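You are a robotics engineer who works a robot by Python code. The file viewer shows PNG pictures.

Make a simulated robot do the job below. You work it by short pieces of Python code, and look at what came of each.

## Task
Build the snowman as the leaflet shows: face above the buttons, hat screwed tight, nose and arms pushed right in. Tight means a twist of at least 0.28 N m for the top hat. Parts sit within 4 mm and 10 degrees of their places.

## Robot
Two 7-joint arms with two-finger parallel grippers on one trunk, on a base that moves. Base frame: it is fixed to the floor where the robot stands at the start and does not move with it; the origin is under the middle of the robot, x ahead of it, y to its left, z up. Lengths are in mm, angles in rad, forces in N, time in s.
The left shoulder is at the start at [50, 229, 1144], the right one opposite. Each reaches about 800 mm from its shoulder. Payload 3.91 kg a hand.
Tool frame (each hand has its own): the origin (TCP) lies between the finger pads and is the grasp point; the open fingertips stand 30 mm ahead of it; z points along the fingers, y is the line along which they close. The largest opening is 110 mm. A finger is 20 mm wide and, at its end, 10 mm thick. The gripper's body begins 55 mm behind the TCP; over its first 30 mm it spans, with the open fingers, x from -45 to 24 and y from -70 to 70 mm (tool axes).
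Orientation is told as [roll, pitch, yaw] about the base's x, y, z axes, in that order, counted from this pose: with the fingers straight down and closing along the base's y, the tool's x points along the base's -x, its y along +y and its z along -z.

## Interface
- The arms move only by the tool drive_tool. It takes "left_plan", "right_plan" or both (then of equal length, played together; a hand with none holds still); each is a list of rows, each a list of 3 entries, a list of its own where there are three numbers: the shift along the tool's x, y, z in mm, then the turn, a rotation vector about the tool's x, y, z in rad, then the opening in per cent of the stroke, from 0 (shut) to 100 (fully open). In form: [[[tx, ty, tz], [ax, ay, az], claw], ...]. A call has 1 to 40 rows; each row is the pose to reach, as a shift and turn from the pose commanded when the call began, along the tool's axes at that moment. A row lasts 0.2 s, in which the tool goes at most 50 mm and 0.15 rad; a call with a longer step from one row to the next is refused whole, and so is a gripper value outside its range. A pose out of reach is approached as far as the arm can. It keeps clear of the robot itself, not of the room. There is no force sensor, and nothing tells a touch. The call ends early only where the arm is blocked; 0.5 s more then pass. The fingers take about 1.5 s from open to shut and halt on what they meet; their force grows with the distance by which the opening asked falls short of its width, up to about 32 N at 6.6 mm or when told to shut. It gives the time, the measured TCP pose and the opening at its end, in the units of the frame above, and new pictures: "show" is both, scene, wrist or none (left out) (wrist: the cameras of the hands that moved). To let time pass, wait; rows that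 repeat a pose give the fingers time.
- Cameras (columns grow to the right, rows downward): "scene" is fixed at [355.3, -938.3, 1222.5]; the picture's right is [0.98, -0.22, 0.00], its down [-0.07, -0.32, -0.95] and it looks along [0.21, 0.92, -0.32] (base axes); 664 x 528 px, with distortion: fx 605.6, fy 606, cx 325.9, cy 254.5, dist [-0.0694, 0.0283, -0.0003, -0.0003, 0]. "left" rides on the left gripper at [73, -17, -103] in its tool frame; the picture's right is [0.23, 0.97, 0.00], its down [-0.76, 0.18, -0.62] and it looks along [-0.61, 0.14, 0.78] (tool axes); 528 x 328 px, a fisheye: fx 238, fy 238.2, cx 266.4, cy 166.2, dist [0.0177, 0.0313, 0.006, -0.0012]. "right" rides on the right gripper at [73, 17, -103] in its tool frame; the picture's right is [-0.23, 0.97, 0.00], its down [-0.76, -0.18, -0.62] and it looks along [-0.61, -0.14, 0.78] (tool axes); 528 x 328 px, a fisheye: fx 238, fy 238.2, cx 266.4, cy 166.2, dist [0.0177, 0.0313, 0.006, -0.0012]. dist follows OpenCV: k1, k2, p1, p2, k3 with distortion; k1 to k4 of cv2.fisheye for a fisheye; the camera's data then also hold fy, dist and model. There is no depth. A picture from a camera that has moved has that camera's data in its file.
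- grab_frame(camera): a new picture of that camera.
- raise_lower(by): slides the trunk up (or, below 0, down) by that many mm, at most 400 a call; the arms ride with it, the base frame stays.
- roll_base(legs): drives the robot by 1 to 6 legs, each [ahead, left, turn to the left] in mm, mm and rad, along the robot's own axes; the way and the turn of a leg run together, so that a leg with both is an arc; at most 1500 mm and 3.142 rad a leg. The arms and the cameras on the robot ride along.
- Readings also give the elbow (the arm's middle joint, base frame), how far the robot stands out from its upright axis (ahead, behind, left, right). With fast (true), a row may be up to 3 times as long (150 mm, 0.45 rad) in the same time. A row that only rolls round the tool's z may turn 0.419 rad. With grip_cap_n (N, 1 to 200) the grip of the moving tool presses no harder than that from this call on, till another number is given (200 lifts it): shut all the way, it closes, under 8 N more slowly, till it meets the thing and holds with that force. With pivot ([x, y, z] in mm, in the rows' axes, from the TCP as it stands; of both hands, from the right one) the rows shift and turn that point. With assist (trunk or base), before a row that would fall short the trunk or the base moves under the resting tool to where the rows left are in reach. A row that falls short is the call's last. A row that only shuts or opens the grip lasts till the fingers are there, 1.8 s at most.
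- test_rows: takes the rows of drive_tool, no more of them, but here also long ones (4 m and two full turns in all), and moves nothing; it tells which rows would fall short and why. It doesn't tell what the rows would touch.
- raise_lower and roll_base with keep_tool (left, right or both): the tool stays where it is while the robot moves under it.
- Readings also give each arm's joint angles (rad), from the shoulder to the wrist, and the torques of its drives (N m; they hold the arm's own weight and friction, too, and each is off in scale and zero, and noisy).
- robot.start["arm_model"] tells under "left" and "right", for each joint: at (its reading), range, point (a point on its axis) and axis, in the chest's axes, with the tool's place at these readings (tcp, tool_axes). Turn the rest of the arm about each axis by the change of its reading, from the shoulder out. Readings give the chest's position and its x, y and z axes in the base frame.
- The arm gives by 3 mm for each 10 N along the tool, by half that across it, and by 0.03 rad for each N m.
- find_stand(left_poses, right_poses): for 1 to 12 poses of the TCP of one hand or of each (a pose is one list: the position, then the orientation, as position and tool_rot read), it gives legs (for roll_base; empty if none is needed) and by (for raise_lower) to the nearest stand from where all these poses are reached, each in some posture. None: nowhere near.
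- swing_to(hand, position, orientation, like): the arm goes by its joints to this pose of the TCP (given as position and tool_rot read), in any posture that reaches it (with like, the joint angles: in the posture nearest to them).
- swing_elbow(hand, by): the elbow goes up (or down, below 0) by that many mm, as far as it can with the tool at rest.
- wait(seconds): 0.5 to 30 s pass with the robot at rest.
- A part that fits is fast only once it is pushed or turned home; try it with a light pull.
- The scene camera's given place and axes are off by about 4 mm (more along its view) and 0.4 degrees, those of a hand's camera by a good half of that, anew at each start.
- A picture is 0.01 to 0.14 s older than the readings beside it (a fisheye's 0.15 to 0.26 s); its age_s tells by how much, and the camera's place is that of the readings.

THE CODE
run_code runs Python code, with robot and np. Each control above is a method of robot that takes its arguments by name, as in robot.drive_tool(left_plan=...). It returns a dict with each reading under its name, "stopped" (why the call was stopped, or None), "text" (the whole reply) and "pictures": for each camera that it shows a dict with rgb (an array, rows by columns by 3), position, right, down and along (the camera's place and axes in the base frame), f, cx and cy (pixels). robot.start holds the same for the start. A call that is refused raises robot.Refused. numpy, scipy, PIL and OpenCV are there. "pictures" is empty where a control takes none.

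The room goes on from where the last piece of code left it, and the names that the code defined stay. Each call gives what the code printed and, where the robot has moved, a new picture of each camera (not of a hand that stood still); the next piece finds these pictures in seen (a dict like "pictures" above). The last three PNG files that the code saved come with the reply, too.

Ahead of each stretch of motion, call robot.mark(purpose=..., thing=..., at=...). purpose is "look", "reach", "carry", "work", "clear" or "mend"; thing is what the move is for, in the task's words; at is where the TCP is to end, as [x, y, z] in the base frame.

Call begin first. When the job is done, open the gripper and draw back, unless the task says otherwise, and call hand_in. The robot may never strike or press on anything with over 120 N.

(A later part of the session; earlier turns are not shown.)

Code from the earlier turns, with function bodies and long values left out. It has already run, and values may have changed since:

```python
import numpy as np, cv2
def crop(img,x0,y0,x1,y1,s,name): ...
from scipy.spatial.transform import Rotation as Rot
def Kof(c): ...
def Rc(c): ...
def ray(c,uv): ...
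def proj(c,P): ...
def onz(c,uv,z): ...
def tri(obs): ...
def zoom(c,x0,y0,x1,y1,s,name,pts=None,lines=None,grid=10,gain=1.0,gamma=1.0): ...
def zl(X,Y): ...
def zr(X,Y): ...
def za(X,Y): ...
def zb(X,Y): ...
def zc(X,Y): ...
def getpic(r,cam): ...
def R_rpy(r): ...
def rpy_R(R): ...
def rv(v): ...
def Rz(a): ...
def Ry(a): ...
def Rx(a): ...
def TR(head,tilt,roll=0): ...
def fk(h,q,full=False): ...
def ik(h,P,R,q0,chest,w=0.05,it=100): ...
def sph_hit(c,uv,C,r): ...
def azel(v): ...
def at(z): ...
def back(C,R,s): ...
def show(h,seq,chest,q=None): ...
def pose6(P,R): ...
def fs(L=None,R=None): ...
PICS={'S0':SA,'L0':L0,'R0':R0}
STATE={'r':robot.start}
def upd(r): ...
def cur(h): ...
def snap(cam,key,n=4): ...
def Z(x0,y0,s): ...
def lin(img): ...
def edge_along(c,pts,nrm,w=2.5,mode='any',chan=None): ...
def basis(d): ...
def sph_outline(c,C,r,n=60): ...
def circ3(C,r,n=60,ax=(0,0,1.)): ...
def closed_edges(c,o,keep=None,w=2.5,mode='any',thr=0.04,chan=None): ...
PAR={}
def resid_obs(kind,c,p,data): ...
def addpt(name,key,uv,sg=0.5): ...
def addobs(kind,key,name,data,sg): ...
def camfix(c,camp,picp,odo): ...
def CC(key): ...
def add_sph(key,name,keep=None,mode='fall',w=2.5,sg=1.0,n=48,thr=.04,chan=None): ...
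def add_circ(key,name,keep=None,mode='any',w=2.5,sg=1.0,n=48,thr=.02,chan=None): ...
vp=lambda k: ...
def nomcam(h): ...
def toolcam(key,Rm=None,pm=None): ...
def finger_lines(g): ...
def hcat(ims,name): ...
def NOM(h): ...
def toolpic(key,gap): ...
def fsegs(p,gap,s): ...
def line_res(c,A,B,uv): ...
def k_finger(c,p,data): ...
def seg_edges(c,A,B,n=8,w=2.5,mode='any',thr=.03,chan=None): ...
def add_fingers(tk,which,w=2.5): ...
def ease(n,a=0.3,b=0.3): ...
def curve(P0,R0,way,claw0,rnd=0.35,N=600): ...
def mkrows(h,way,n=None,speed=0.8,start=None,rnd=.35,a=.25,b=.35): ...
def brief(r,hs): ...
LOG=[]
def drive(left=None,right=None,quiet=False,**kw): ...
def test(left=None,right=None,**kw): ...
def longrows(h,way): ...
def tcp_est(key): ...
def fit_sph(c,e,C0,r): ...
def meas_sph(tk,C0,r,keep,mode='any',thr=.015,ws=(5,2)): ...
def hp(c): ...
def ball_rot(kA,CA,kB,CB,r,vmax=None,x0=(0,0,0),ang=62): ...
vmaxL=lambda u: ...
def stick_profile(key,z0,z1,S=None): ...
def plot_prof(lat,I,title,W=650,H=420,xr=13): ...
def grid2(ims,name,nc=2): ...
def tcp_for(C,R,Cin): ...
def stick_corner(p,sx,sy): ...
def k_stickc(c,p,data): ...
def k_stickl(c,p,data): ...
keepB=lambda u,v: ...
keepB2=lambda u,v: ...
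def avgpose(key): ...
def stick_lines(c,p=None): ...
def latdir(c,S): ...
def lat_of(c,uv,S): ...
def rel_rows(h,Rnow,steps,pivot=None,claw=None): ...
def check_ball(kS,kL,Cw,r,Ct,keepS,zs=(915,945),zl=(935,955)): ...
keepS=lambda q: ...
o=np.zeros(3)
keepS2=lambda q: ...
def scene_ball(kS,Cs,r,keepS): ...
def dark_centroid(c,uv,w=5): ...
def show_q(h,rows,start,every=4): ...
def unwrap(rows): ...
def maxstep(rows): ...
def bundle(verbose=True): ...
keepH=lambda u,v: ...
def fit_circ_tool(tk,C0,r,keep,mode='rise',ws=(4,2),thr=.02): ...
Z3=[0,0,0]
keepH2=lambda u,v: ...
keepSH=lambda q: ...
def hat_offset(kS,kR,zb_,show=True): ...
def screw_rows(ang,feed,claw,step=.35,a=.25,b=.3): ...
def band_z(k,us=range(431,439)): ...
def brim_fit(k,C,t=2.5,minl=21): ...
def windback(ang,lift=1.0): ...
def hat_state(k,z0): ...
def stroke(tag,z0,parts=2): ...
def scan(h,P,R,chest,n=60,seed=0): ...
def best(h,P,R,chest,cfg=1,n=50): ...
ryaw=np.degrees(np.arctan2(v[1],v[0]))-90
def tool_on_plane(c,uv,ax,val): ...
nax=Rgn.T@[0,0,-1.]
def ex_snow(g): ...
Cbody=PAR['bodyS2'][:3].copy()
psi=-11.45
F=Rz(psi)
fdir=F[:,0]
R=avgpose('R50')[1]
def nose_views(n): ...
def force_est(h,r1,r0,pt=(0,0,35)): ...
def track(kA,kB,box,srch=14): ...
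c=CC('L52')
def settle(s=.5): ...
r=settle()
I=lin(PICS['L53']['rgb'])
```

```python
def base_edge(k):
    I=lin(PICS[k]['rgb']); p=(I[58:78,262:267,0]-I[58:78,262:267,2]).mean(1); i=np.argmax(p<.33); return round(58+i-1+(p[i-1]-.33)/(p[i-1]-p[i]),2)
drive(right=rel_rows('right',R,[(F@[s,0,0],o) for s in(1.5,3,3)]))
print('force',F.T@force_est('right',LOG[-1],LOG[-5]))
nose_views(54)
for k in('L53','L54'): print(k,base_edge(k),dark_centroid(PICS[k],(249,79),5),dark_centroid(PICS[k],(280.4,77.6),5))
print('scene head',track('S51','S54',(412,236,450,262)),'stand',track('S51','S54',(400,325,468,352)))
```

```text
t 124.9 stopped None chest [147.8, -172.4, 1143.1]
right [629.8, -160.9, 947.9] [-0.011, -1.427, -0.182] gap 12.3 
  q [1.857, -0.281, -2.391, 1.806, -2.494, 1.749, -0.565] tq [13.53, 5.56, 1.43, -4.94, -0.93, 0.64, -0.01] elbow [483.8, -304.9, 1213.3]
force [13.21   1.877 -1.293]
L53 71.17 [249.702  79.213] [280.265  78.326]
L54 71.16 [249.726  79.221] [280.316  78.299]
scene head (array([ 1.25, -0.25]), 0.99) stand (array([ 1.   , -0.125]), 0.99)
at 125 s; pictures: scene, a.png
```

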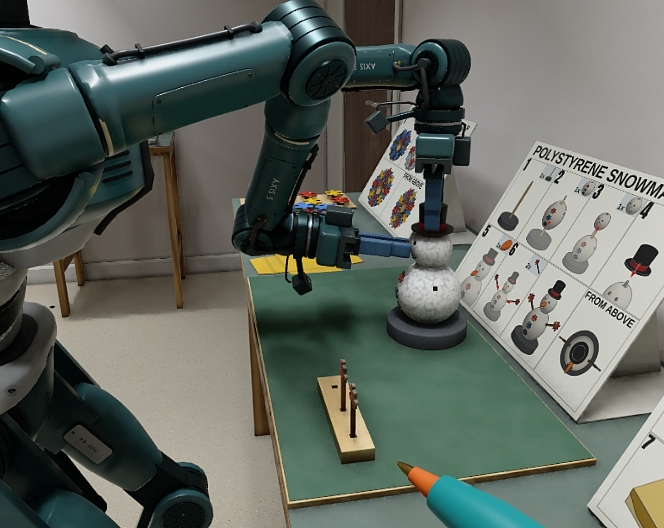

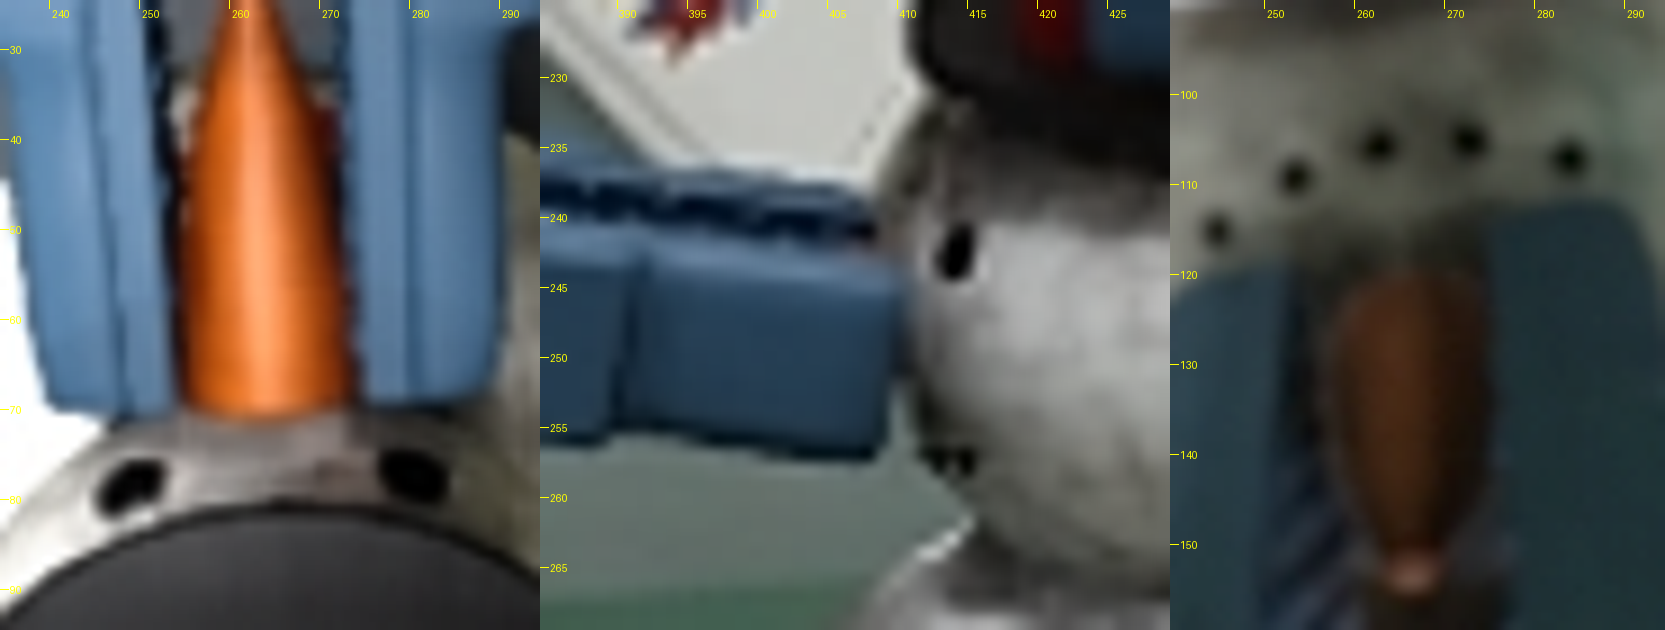

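```python
drive(right=rel_rows('right',R,[(F@[-s,0,0],o) for s in(2,4,5.5,6)])); settle()
print('force',F.T@force_est('right',LOG[-1],LOG[-7]),STATE['r']['right_position'])
nose_views(55)
for k in('L54','L55'): print(k,base_edge(k),dark_centroid(PICS[k],(249,79),5),dark_centroid(PICS[k],(280.4,77.6),5))
print('scene head',track('S51','S55',(412,236,450,262)),'stand',track('S51','S55',(400,325,468,352)))
```

```text
t 125.8 stopped None chest [147.9, -172.6, 1144.1]
right [629.9, -160.8, 947.9] [-0.007, -1.429, -0.189] gap 12.3 
  q [1.857, -0.281, -2.391, 1.808, -2.492, 1.752, -0.564] tq [11.95, 2.75, 2.77, -2.43, -0.68, 0.72, 0.06] elbow [483.8, -304.9, 1213.3]
force [2.52  0.039 0.366] [629.8, -160.8, 947.9]
L54 71.16 [249.726  79.221] [280.316  78.299]
L55 71.09 [249.703  79.279] [280.331  78.311]
scene head (array([ 1.25, -0.25]), 0.99) stand (array([ 1.125, -0.25 ]), 0.99)
at 126 s; pictures: scene, a.png
```

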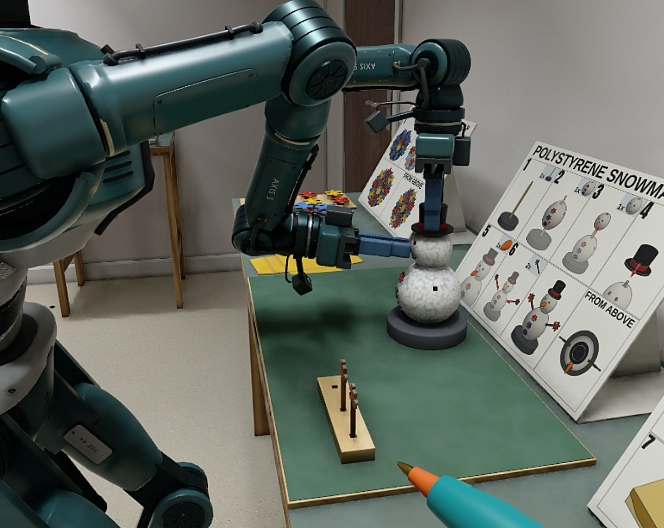

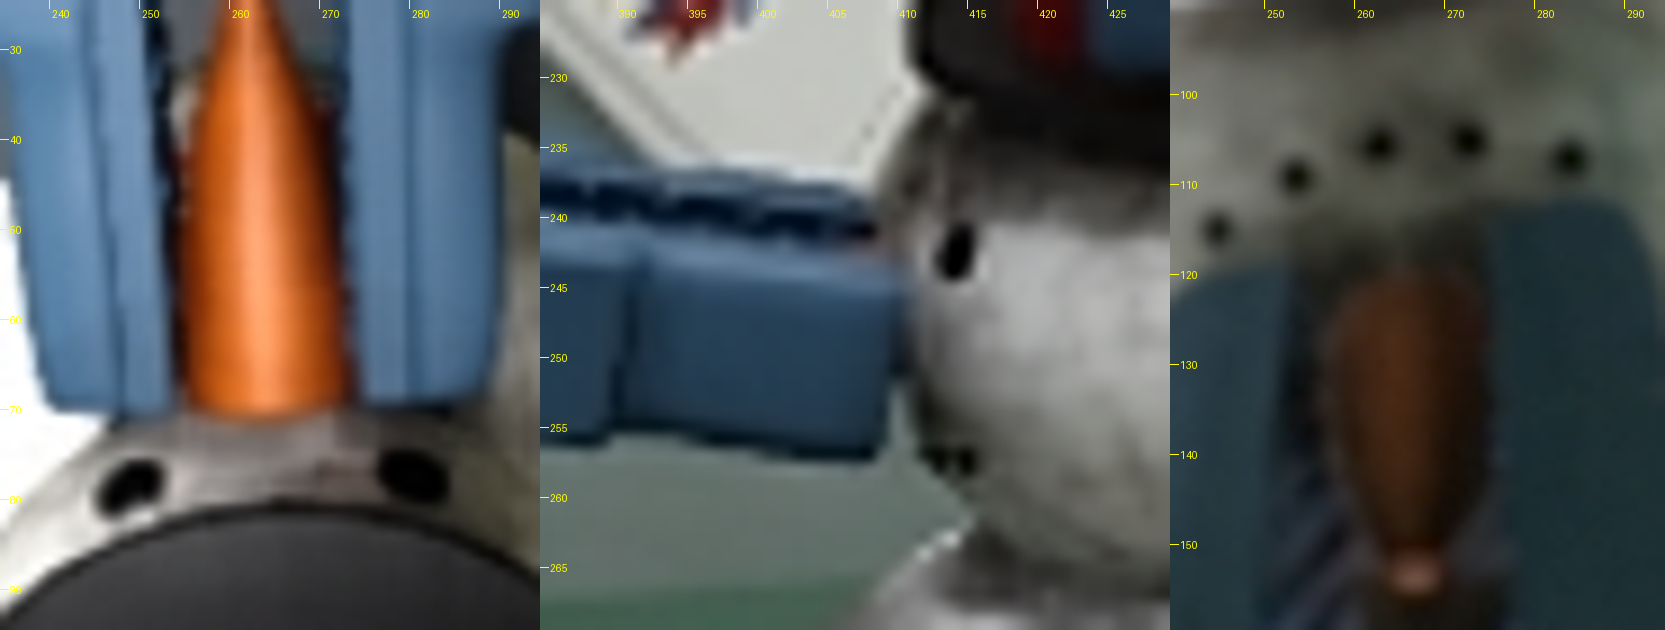

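```python
drive(right=rel_rows('right',R,[(F@[-s,0,0],o) for s in(1.8,3.2)])); settle()
print('force',F.T@force_est('right',LOG[-1],LOG[-9]),STATE['r']['right_position'],LOG[-9]['t'])
nose_views(56)
for k in('L55','L56'): print(k,base_edge(k),dark_centroid(PICS[k],(249,79),5),dark_centroid(PICS[k],(280.4,77.6),5))
print('scene head',track('S51','S56',(412,236,450,262)),'stand',track('S51','S56',(400,325,468,352)))
```

```text
t 127.1 stopped None chest [147.8, -172.6, 1144.1]
right [626.1, -160.7, 947.8] [-0.004, -1.431, -0.194] gap 12.3 
  q [1.854, -0.286, -2.391, 1.812, -2.491, 1.765, -0.559] tq [10.73, 1.63, 3.56, -1.27, -0.37, 0.76, 0.02] elbow [481.3, -303.6, 1210.0]
force [ 0.219 -0.04  -1.256] [625.8, -160.6, 947.7] 121.5
L55 71.09 [249.703  79.279] [280.331  78.311]
L56 67.72 [249.583  79.571] [280.122  78.71 ]
scene head (array([ 0.875, -0.25 ]), 0.99) stand (array([ 1.   , -0.125]), 0.99)
at 128 s; pictures: scene, right, a.png
```

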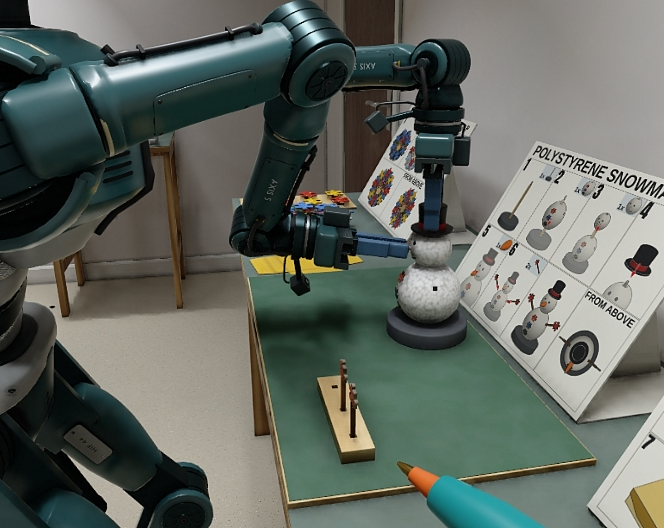

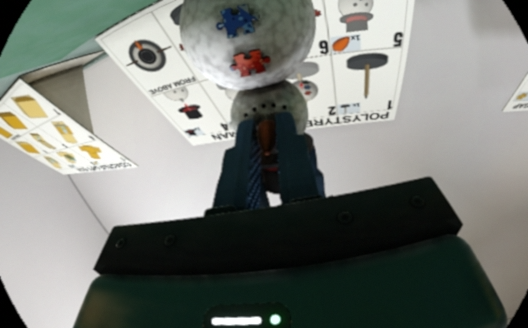

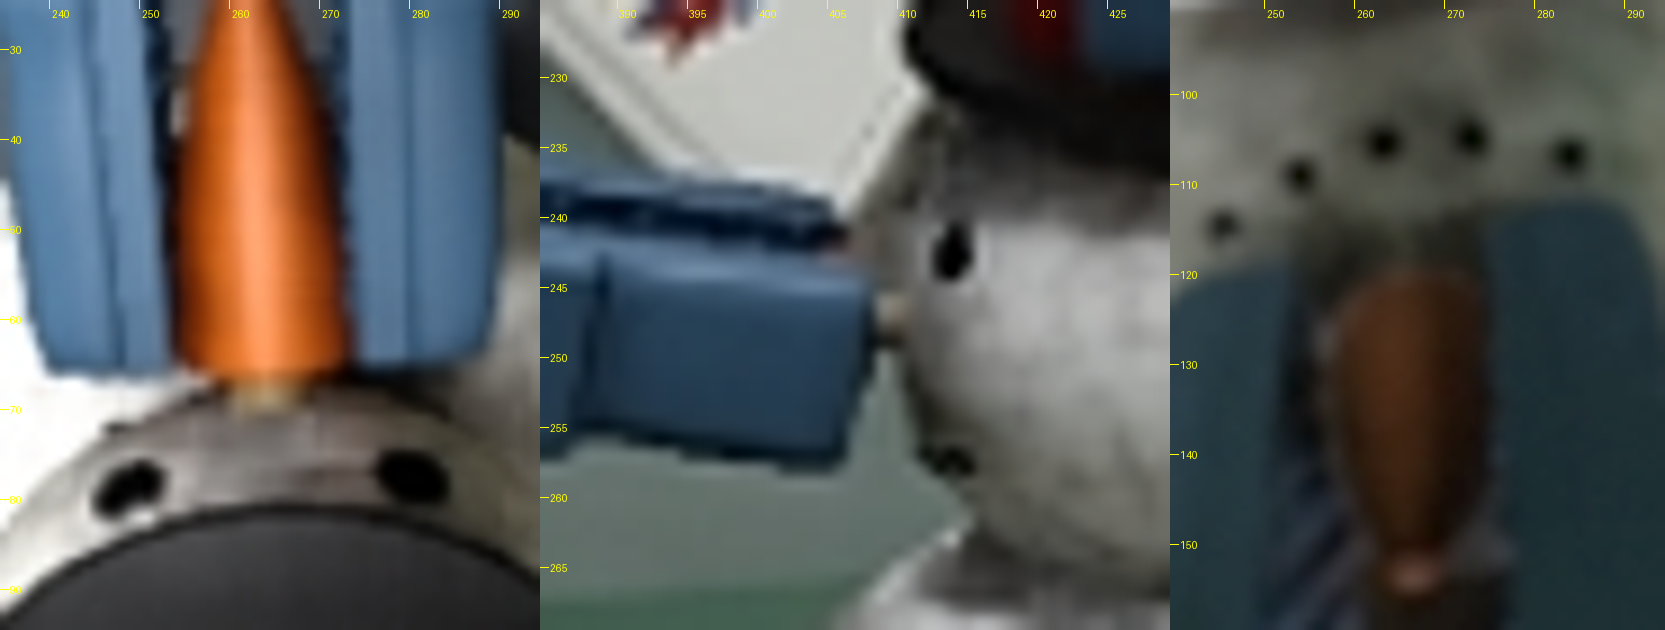

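```python
robot.mark(purpose='mend',thing='nose: draw clear and press home again',at=[float(x) for x in cur('right')[0]+fdir*3])
sN=2.8
def nose_go(ss,tag):
    global sN
    drive(right=rel_rows('right',R,[(F@[s-sN,0,0],o) for s in ss]),quiet=True); sN=ss[-1]; settle()
    snap('left','L'+tag); snap('scene','S'+tag)
    tl=track('L54','L'+tag,(238,44,290,64),srch=24)[0]; ts=track('S56','S'+tag,(340,225,390,262))[0]; th=track('S56','S'+tag,(414,236,450,262))[0]
    print(f's={sN:5.1f} gap to seat {-tl[1]/1.385:5.2f} (lat px {tl[0]:.2f}) hand(scene) {2.8+ts[0]*1.45:5.2f} head {th[0]*1.45:5.2f} force',np.round(F.T@force_est('right',STATE['r'],FREE),1))
FREE=LOG[-1]
nose_go([0.5,-3.5,-7.5,-10],'57')
nose_views(57)
```

```text
s=-10.0 gap to seat 15.79 (lat px 0.50) hand(scene) -10.07 head -0.18 force [-0.9 -0.3  1.5]
at 129 s; pictures: scene, right, a.png
```

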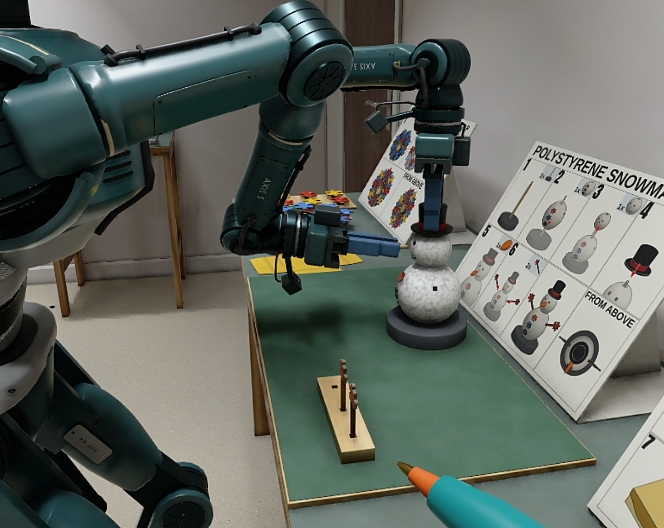

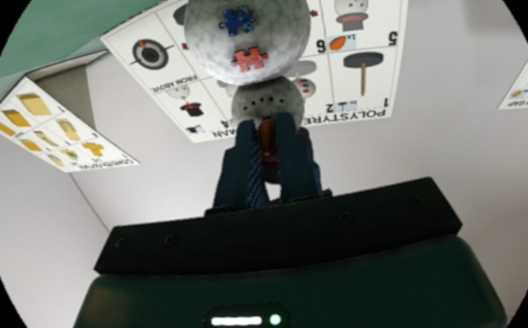

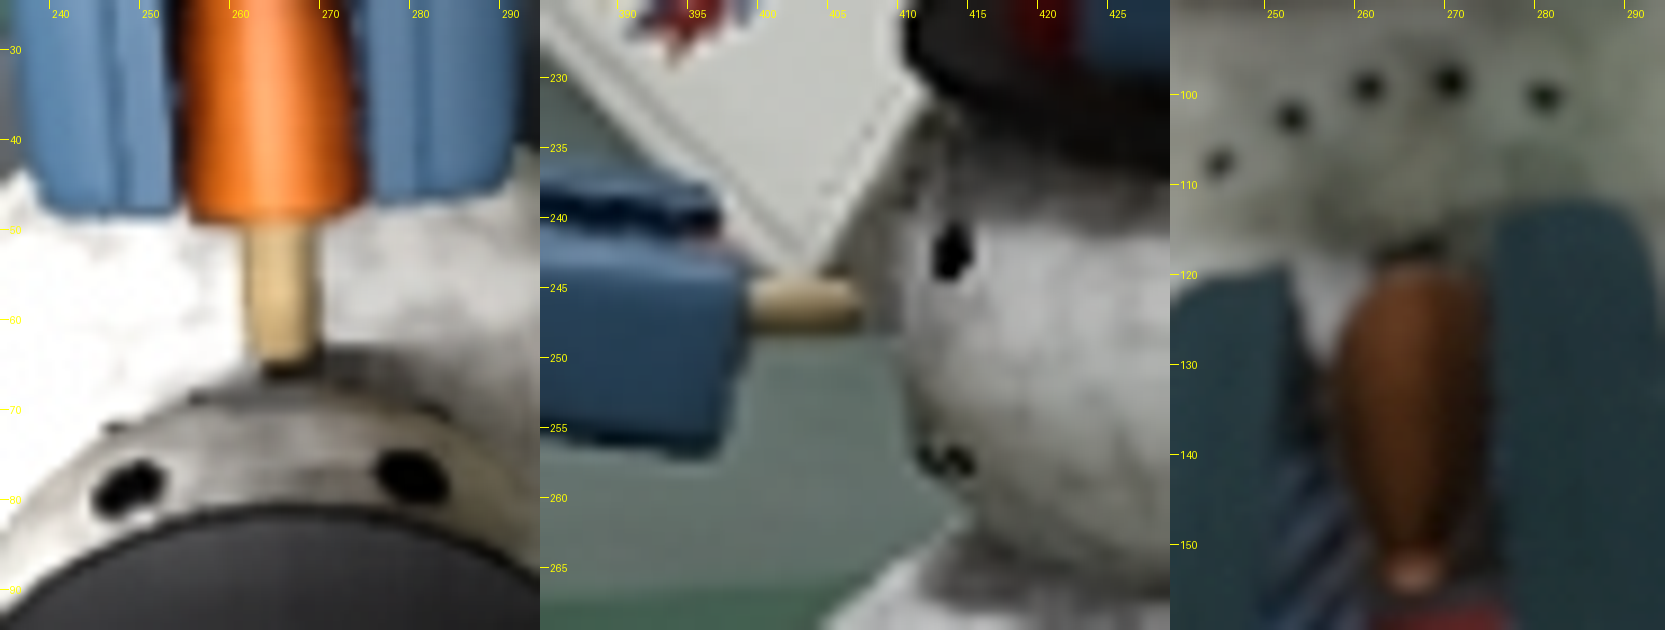

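```python
print(azel(cur('right')[1]@nax))
def nose_go(ss,tag,lat=0.,up=0.):
    global sN
    drive(right=rel_rows('right',R,[(F@[s-sN,lat,up],o) for s in ss]),quiet=True); sN=ss[-1]; settle()
    snap('left','L'+tag); snap('scene','S'+tag)
    tl=track('L54','L'+tag,(238,44,290,64),srch=24)[0]; ts=track('S56','S'+tag,(340,225,390,262))[0]; th=track('S56','S'+tag,(414,236,450,262))[0]
    print(f's={sN:5.1f} gap to seat {-tl[1]/1.385:5.2f} (lat px {tl[0]:.2f}) hand(scene) {2.8+ts[0]*1.45:5.2f} v {ts[1]:.2f} head {th[0]*1.45:5.2f} force',np.round(F.T@force_est('right',STATE['r'],FREE),1),STATE['r']['right_position'])
FREE=STATE['r']
robot.mark(purpose='work',thing='push the nose right in',at=[float(x) for x in cur('right')[0]+fdir*16])
nose_go([-9,-7,-4,-1,1.2,2.5],'58',lat=-.8,up=-.1)
nose_go([3.5,4.5],'59')
nose_go([5.5,6.5],'60')
nose_views(60)
```

```text
[-11.457   0.017]
s=  2.5 gap to seat  1.90 (lat px -1.12) hand(scene)  3.16 v -0.50 head  0.00 force [ 0.5 -0.2  0.3] [627.8, -160.0, 948.2]
s=  4.5 gap to seat  0.90 (lat px -0.88) hand(scene)  4.07 v -0.38 head -0.18 force [ 1.3 -0.   0. ] [628.0, -161.6, 948.3]
s=  6.5 gap to seat -0.36 (lat px -0.25) hand(scene)  5.34 v -0.38 head -0.18 force [ 3.7 -0.7  0.2] [628.5, -162.0, 947.3]
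at 134 s; pictures: scene, right, a.png
```

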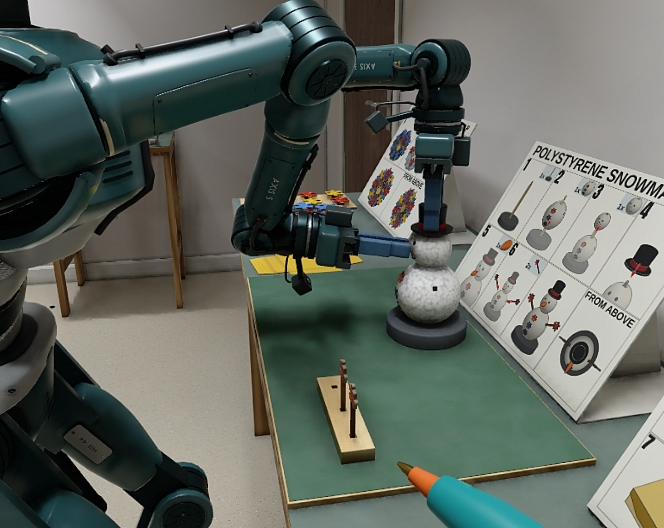

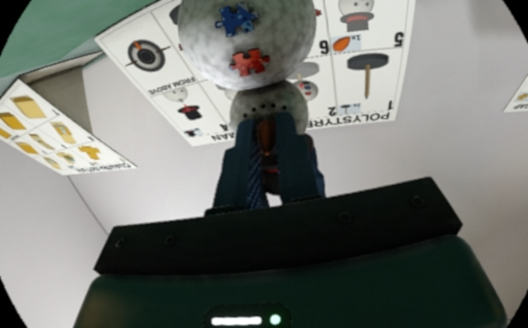

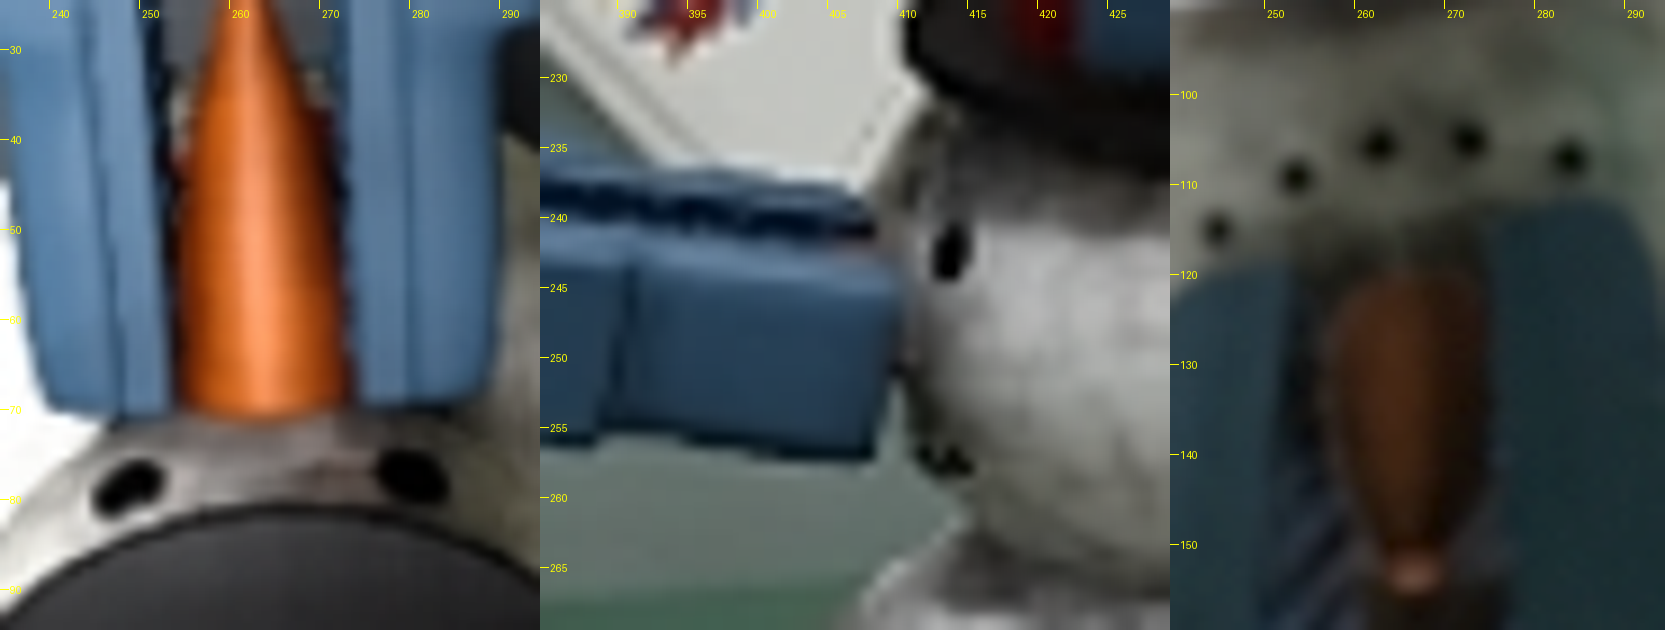

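```python
nose_go([7.6,8.6],'61')
nose_go([7,5.6,4.8],'62')
for k in('L54','L60','L61','L62'): print(k,base_edge(k),dark_centroid(PICS[k],(249,79),5),dark_centroid(PICS[k],(280.4,77.6),5),track('L54',k,(243,73,286,81),srch=4)[0])
nose_views(62)
```

```text
s=  8.6 gap to seat -0.18 (lat px -0.25) hand(scene)  5.52 v -0.38 head  0.00 force [ 7.3  0.7 -0.2] [628.6, -162.0, 947.3]
s=  4.8 gap to seat -0.27 (lat px -0.25) hand(scene)  5.34 v -0.38 head -0.18 force [ 1.3 -0.2  0.4] [628.5, -162.0, 947.3]
L54 71.16 [249.726  79.221] [280.316  78.299] [0. 0.]
L60 71.15 [249.481  79.253] [280.127  78.403] [-0.25   0.125]
L61 71.19 [249.529  79.317] [280.244  78.228] [-0.125  0.125]
L62 71.16 [249.514  79.278] [280.25   78.285] [-0.125  0.125]
at 136 s; pictures: scene, a.png
```

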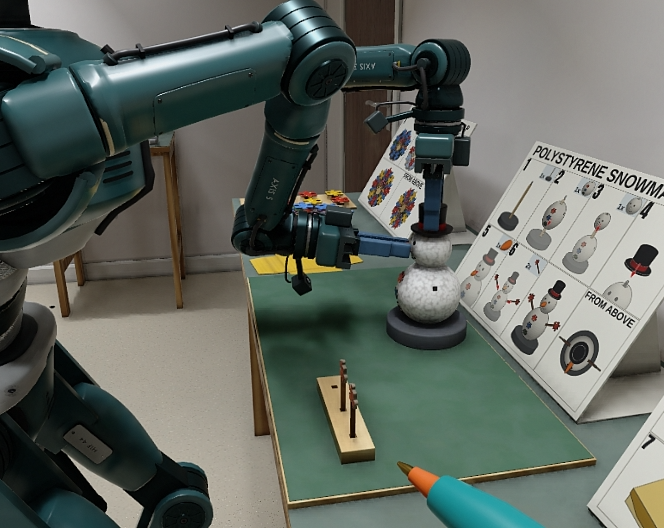

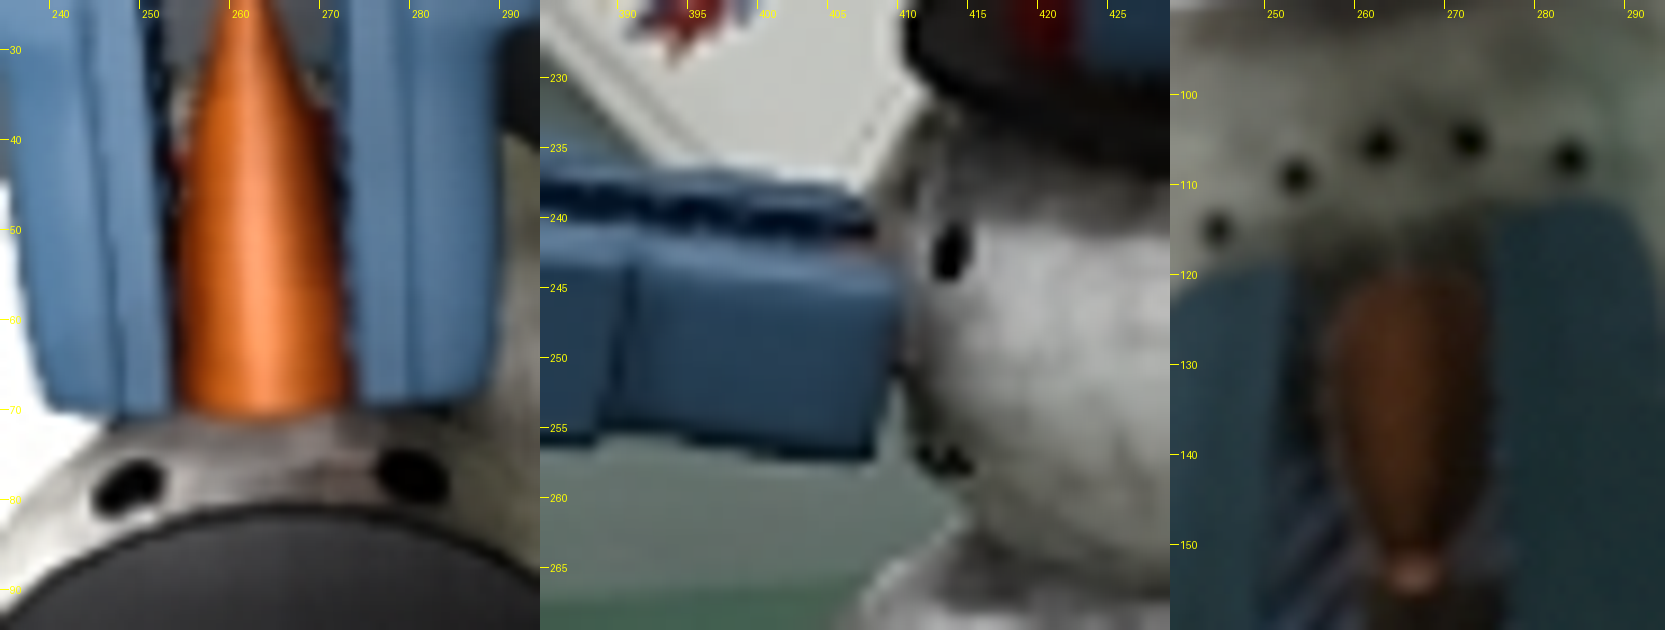

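```python
nose_go([4.3,3.9],'63')
print(base_edge('L63'))
```

```text
s=  3.9 gap to seat -0.54 (lat px -0.25) hand(scene)  4.79 v -0.38 head -0.54 force [-2.7 -0.6  0.6] [628.1, -162.0, 947.3]
71.22
at 137 s; pictures: scene
```

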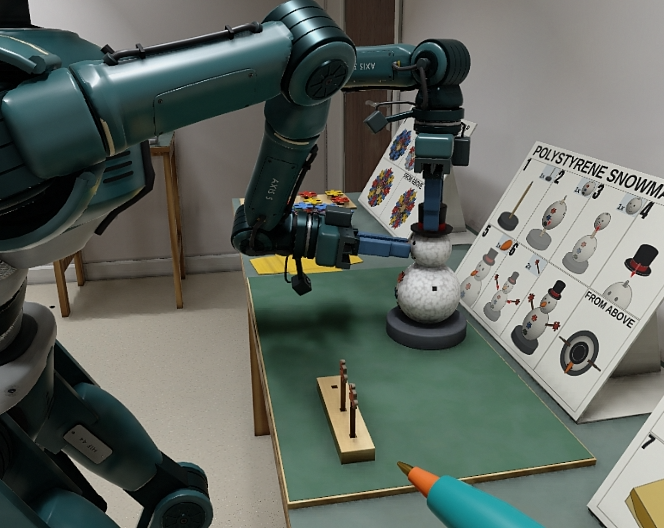

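```python
zoom(CC('R46'),70,125,220,225,9,'a.png',gamma=.7)
zoom(CC('R45'),115,100,225,170,12,'b.png',gamma=.7)
zoom(CC('S63'),325,350,370,445,13,'c.png',gamma=.7,grid=5)
```

```text
at 137 s; pictures: a.png, b.png, c.png
```

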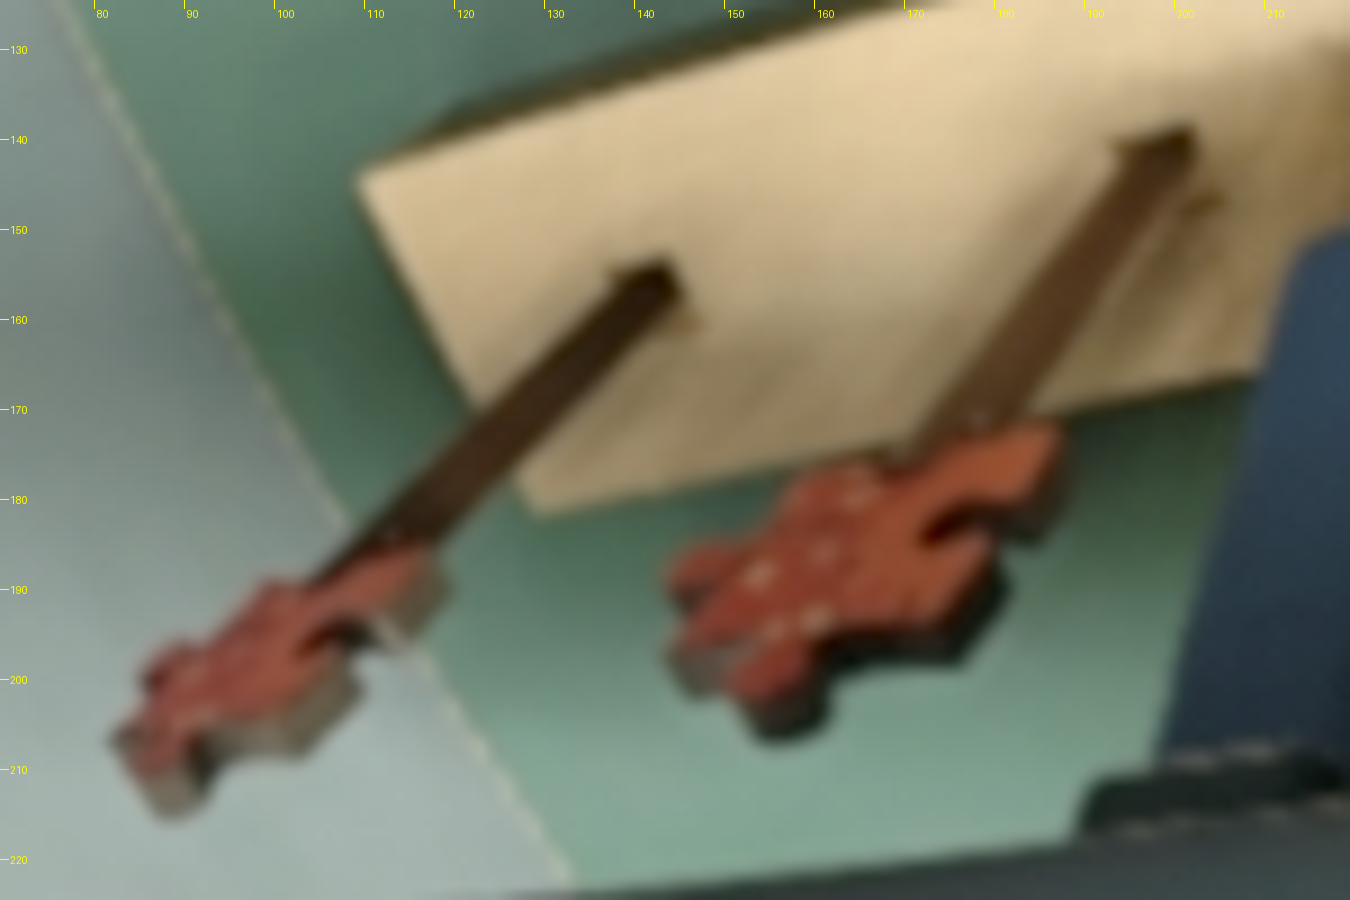

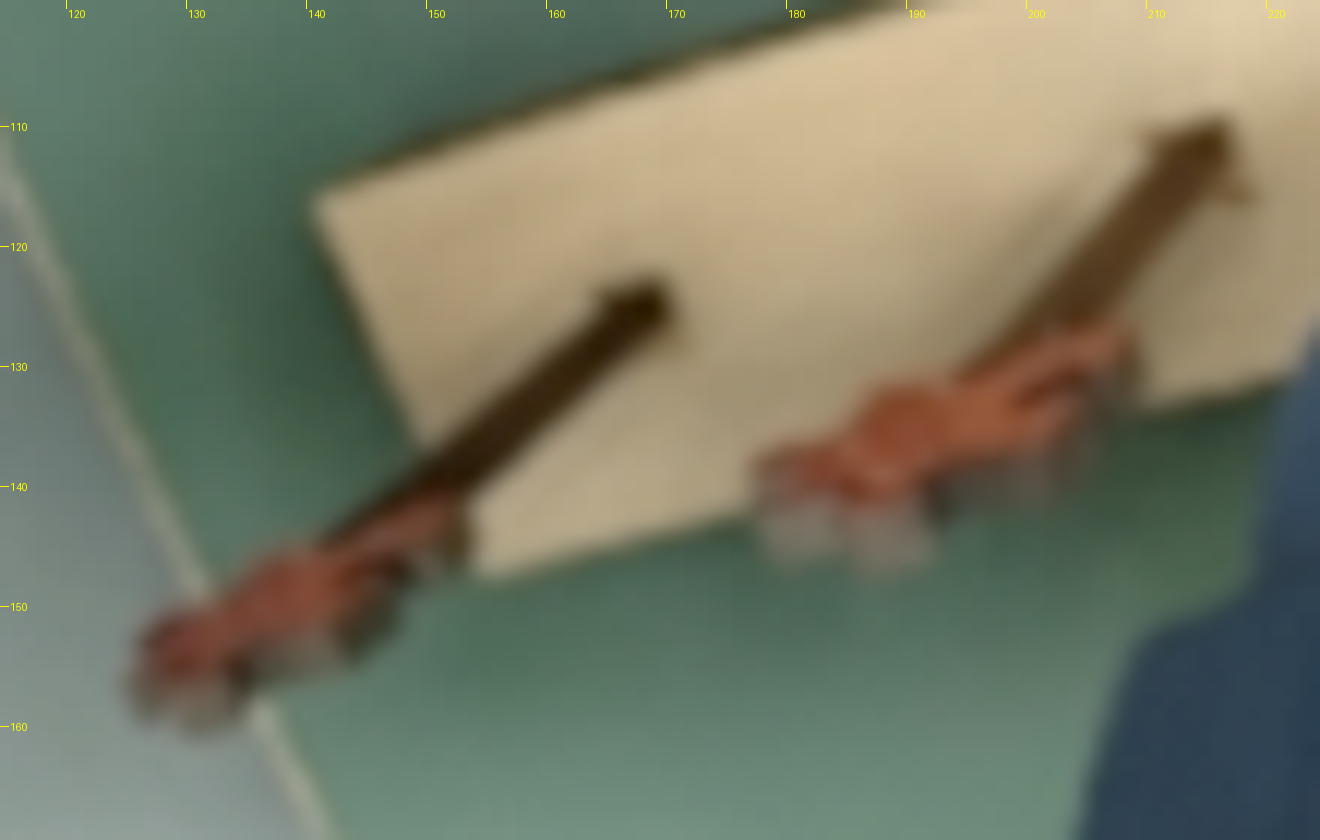

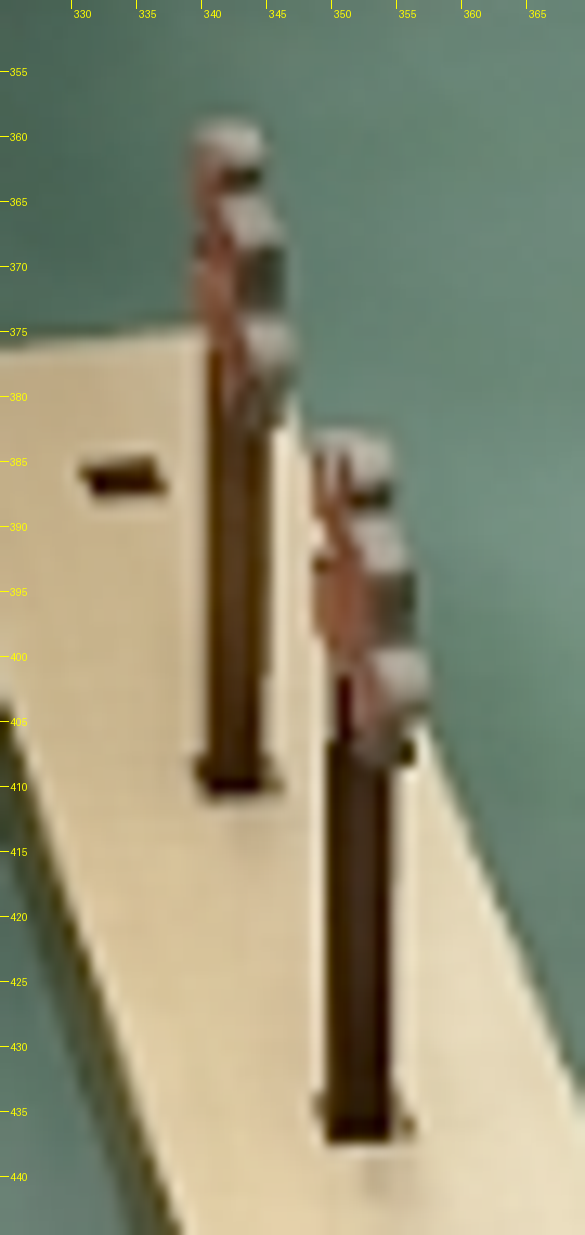

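```python
robot.mark(purpose='clear',thing='nose',at=[float(x) for x in cur('right')[0]-fdir*50])
d=[float(x) for x in R.T@(fdir*1.5)]
drive(right=[[d,Z3,0],[d,Z3,26]])
P,R_=cur('right')
A2=PAR['arm2 base'].copy(); A1=PAR['arm1 base'].copy()
Ra=TR(ryaw-90,0)
Ppre=np.r_[A2[:2]+[.3,.8],942]
Rm=rv(Rot.from_matrix(Ra@R_.T).as_rotvec()*.55)@R_
rows=mkrows('right',[(P-fdir*55+[0,0,2],R_,26),(np.array([535,-285,1000.]),Rm,24),(Ppre,Ra,22)],start=(P,R_),rnd=.5,speed=.85); print(len(rows),maxstep(rows))
r=test(right=rows)
hdirR=Rz(psi+90)@Ry(27.6)@[1,0,0]; RaIn=TR(psi+90,90-27.6,180); print(hdirR,RaIn[:,2],RaIn[:,1],Ra[:,1])
test(right=longrows('right',[(P-fdir*55,R_),(np.array([535,-285,1000.]),Rm),(Ppre,Ra),(Ppre-[0,0,40],Ra),(Ppre+[0,0,40],Ra),(back(Cbody,RaIn,160),RaIn),(back(Cbody,RaIn,120),RaIn)]))
if 'fall short' not in r['text'] and STATE['r']['right_finger_gap']>25:
    robot.mark(purpose='reach',thing='first arm in the rack',at=[float(x) for x in np.r_[A2[:2],902]])
    drive(right=rows); settle()
    snap('right','R64'); snap('scene','S64'); snap('left','L64')
    c=CC('R64'); zoom(c,200,0,340,170,6,'a.png',pts=proj(c,[PAR[n] for n in('arm1 base','arm2 base','rack c1','rack c2','rack c3','rack c4')]),grid=20,gamma=.8)
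    hcat([zoom(CC('S64'),375,205,465,300,8,None),zoom(CC('L64'),225,10,305,105,8,None)],'b.png'); print(base_edge('L64'))
```

```text
t 137.5 stopped None chest [147.8, -172.6, 1144.1]
right [627.3, -161.1, 947.0] [-0.005, -1.429, -0.192] gap 28.3 
  q [1.859, -0.284, -2.393, 1.81, -2.489, 1.756, -0.559] tq [11.47, 2.66, 3.45, -1.69, -0.55, 0.83, 0.0] elbow [482.0, -304.3, 1213.1]
22 (np.float64(19.60599955747607), np.float64(0.12225000148890529))
every row is in reach
[ 0.176  0.869 -0.463] [ 0.176  0.869 -0.463] [ 0.98  -0.199  0.   ] [ 0.999 -0.043  0.   ]
every row is in reach
t 142.4 stopped None chest [147.9, -173.2, 1143.1]
right [510.6, -416.0, 944.3] [-0.001, 0.001, -1.612] gap 24.7 
  q [1.881, 1.079, -1.957, 2.197, -1.517, 1.396, -0.449] tq [8.67, -1.88, 5.5, -0.97, -0.02, -0.01, 0.01] elbow [353.1, -667.1, 1185.0]
69.54
at 143 s; pictures: scene, right, a.png, b.png
```

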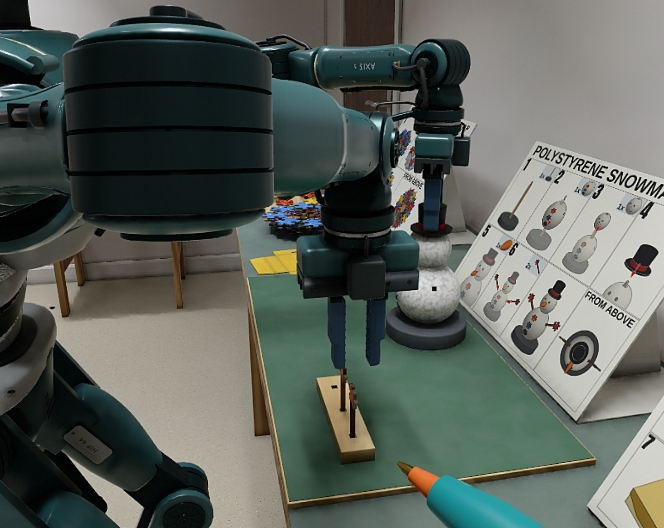

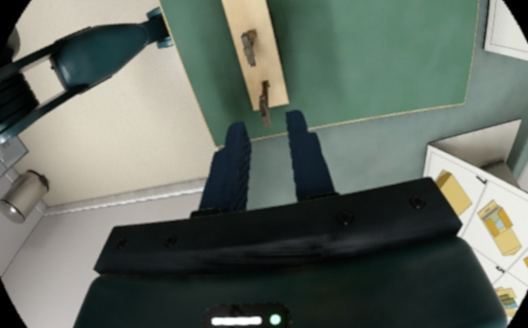

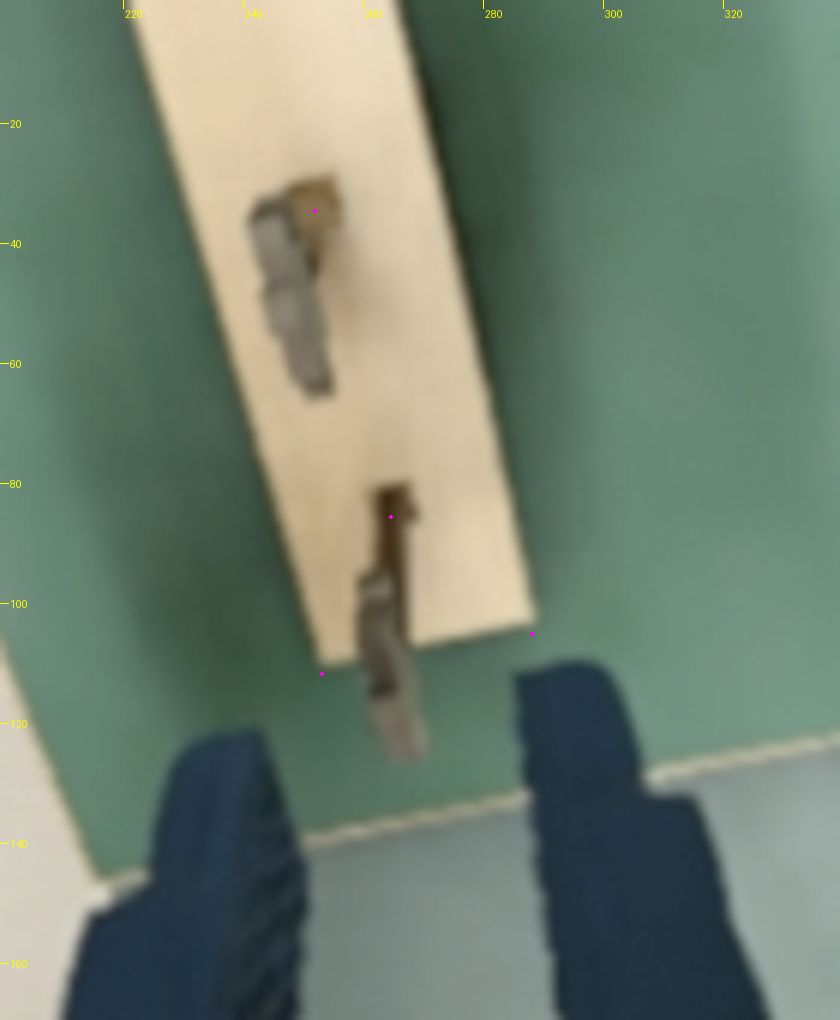

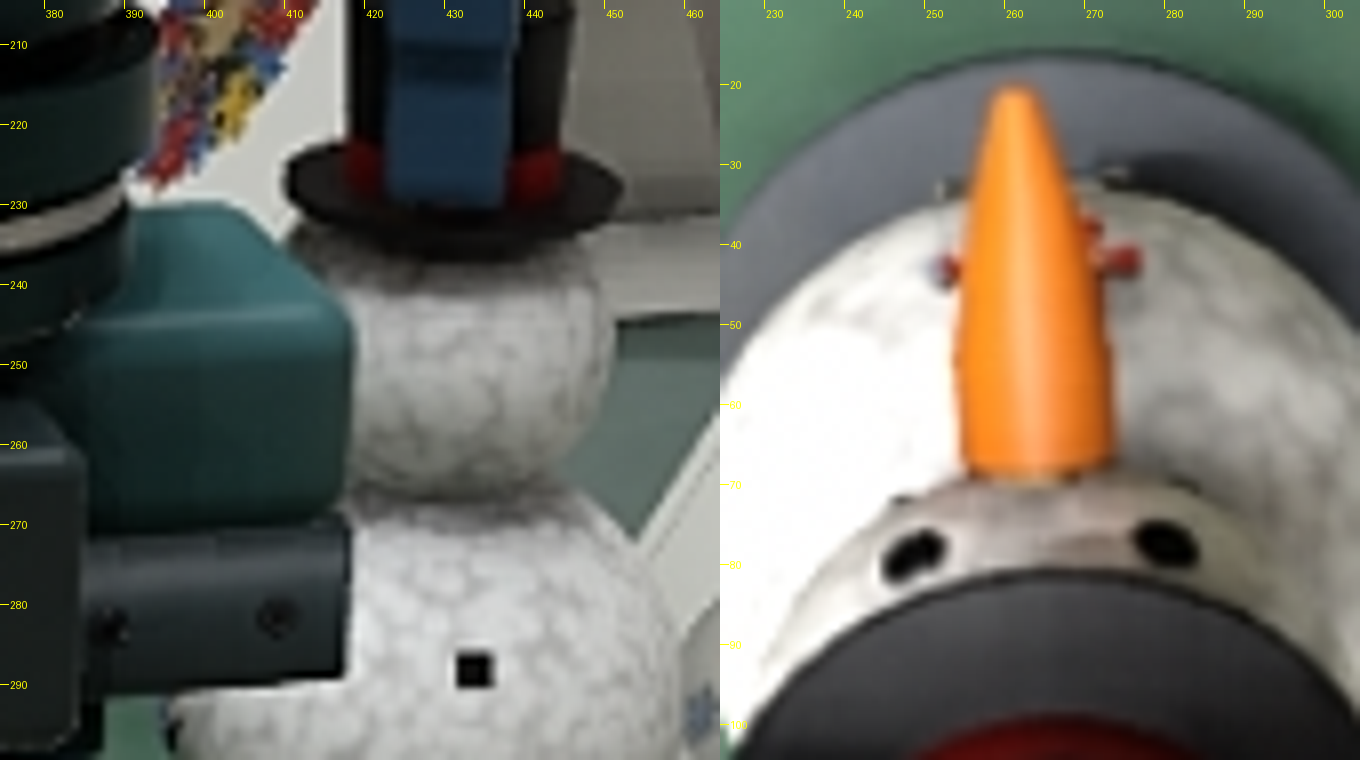

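```python
hcat([zoom(CC(k),240,10,290,85,11,None,grid=5) for k in('L63','L64')],'a.png')
def orange_profile(k):
    I=lin(PICS[k]['rgb']); m=I[...,0]-I[...,2]; out=[]
    for v in(24,30,40,50,60,66):
        p=np.clip(m[v,250:278]-.25,0,None); out.append(round((p*np.arange(250,278)).sum()/max(p.sum(),1e-6),2))
    p=m[12:34,259:263].max(1); i=np.argmax(p>.3); return out,round(12+i-1+(.3-p[i-1])/(p[i]-p[i-1]),2)
for k in('L54','L62','L63','L64'): print(k,orange_profile(k),base_edge(k),track('L54',k,(243,73,286,81),srch=4)[0])
c=CC('L49'); print(proj(c,[PAR['noseH']-fdir*33,PAR['noseH']-fdir*34,PAR['noseH']-fdir*33-[0,0,3]]))
```

```text
L54 ([np.float64(262.09), np.float64(262.16), np.float64(262.2), np.float64(262.79), np.float64(263.7), np.float64(263.79)], np.float64(23.06)) 71.16 [0. 0.]
L62 ([np.float64(261.56), np.float64(261.74), np.float64(261.85), np.float64(262.32), np.float64(263.48), np.float64(263.58)], np.float64(22.99)) 71.07 [-0.125  0.125]
L63 ([np.float64(261.51), np.float64(261.59), np.float64(261.8), np.float64(262.22), np.float64(263.42), np.float64(263.6)], np.float64(23.01)) 71.22 [-0.25  0.25]
L64 ([np.float64(261.6), np.float64(261.9), np.float64(262.91), np.float64(262.79), np.float64(263.19), np.float64(263.13)], np.float64(20.39)) 69.54 [-0.25  0.25]
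[[262.298  22.22 ]
 [262.222  20.754]
 [262.372  21.904]]
at 143 s; pictures: a.png
```

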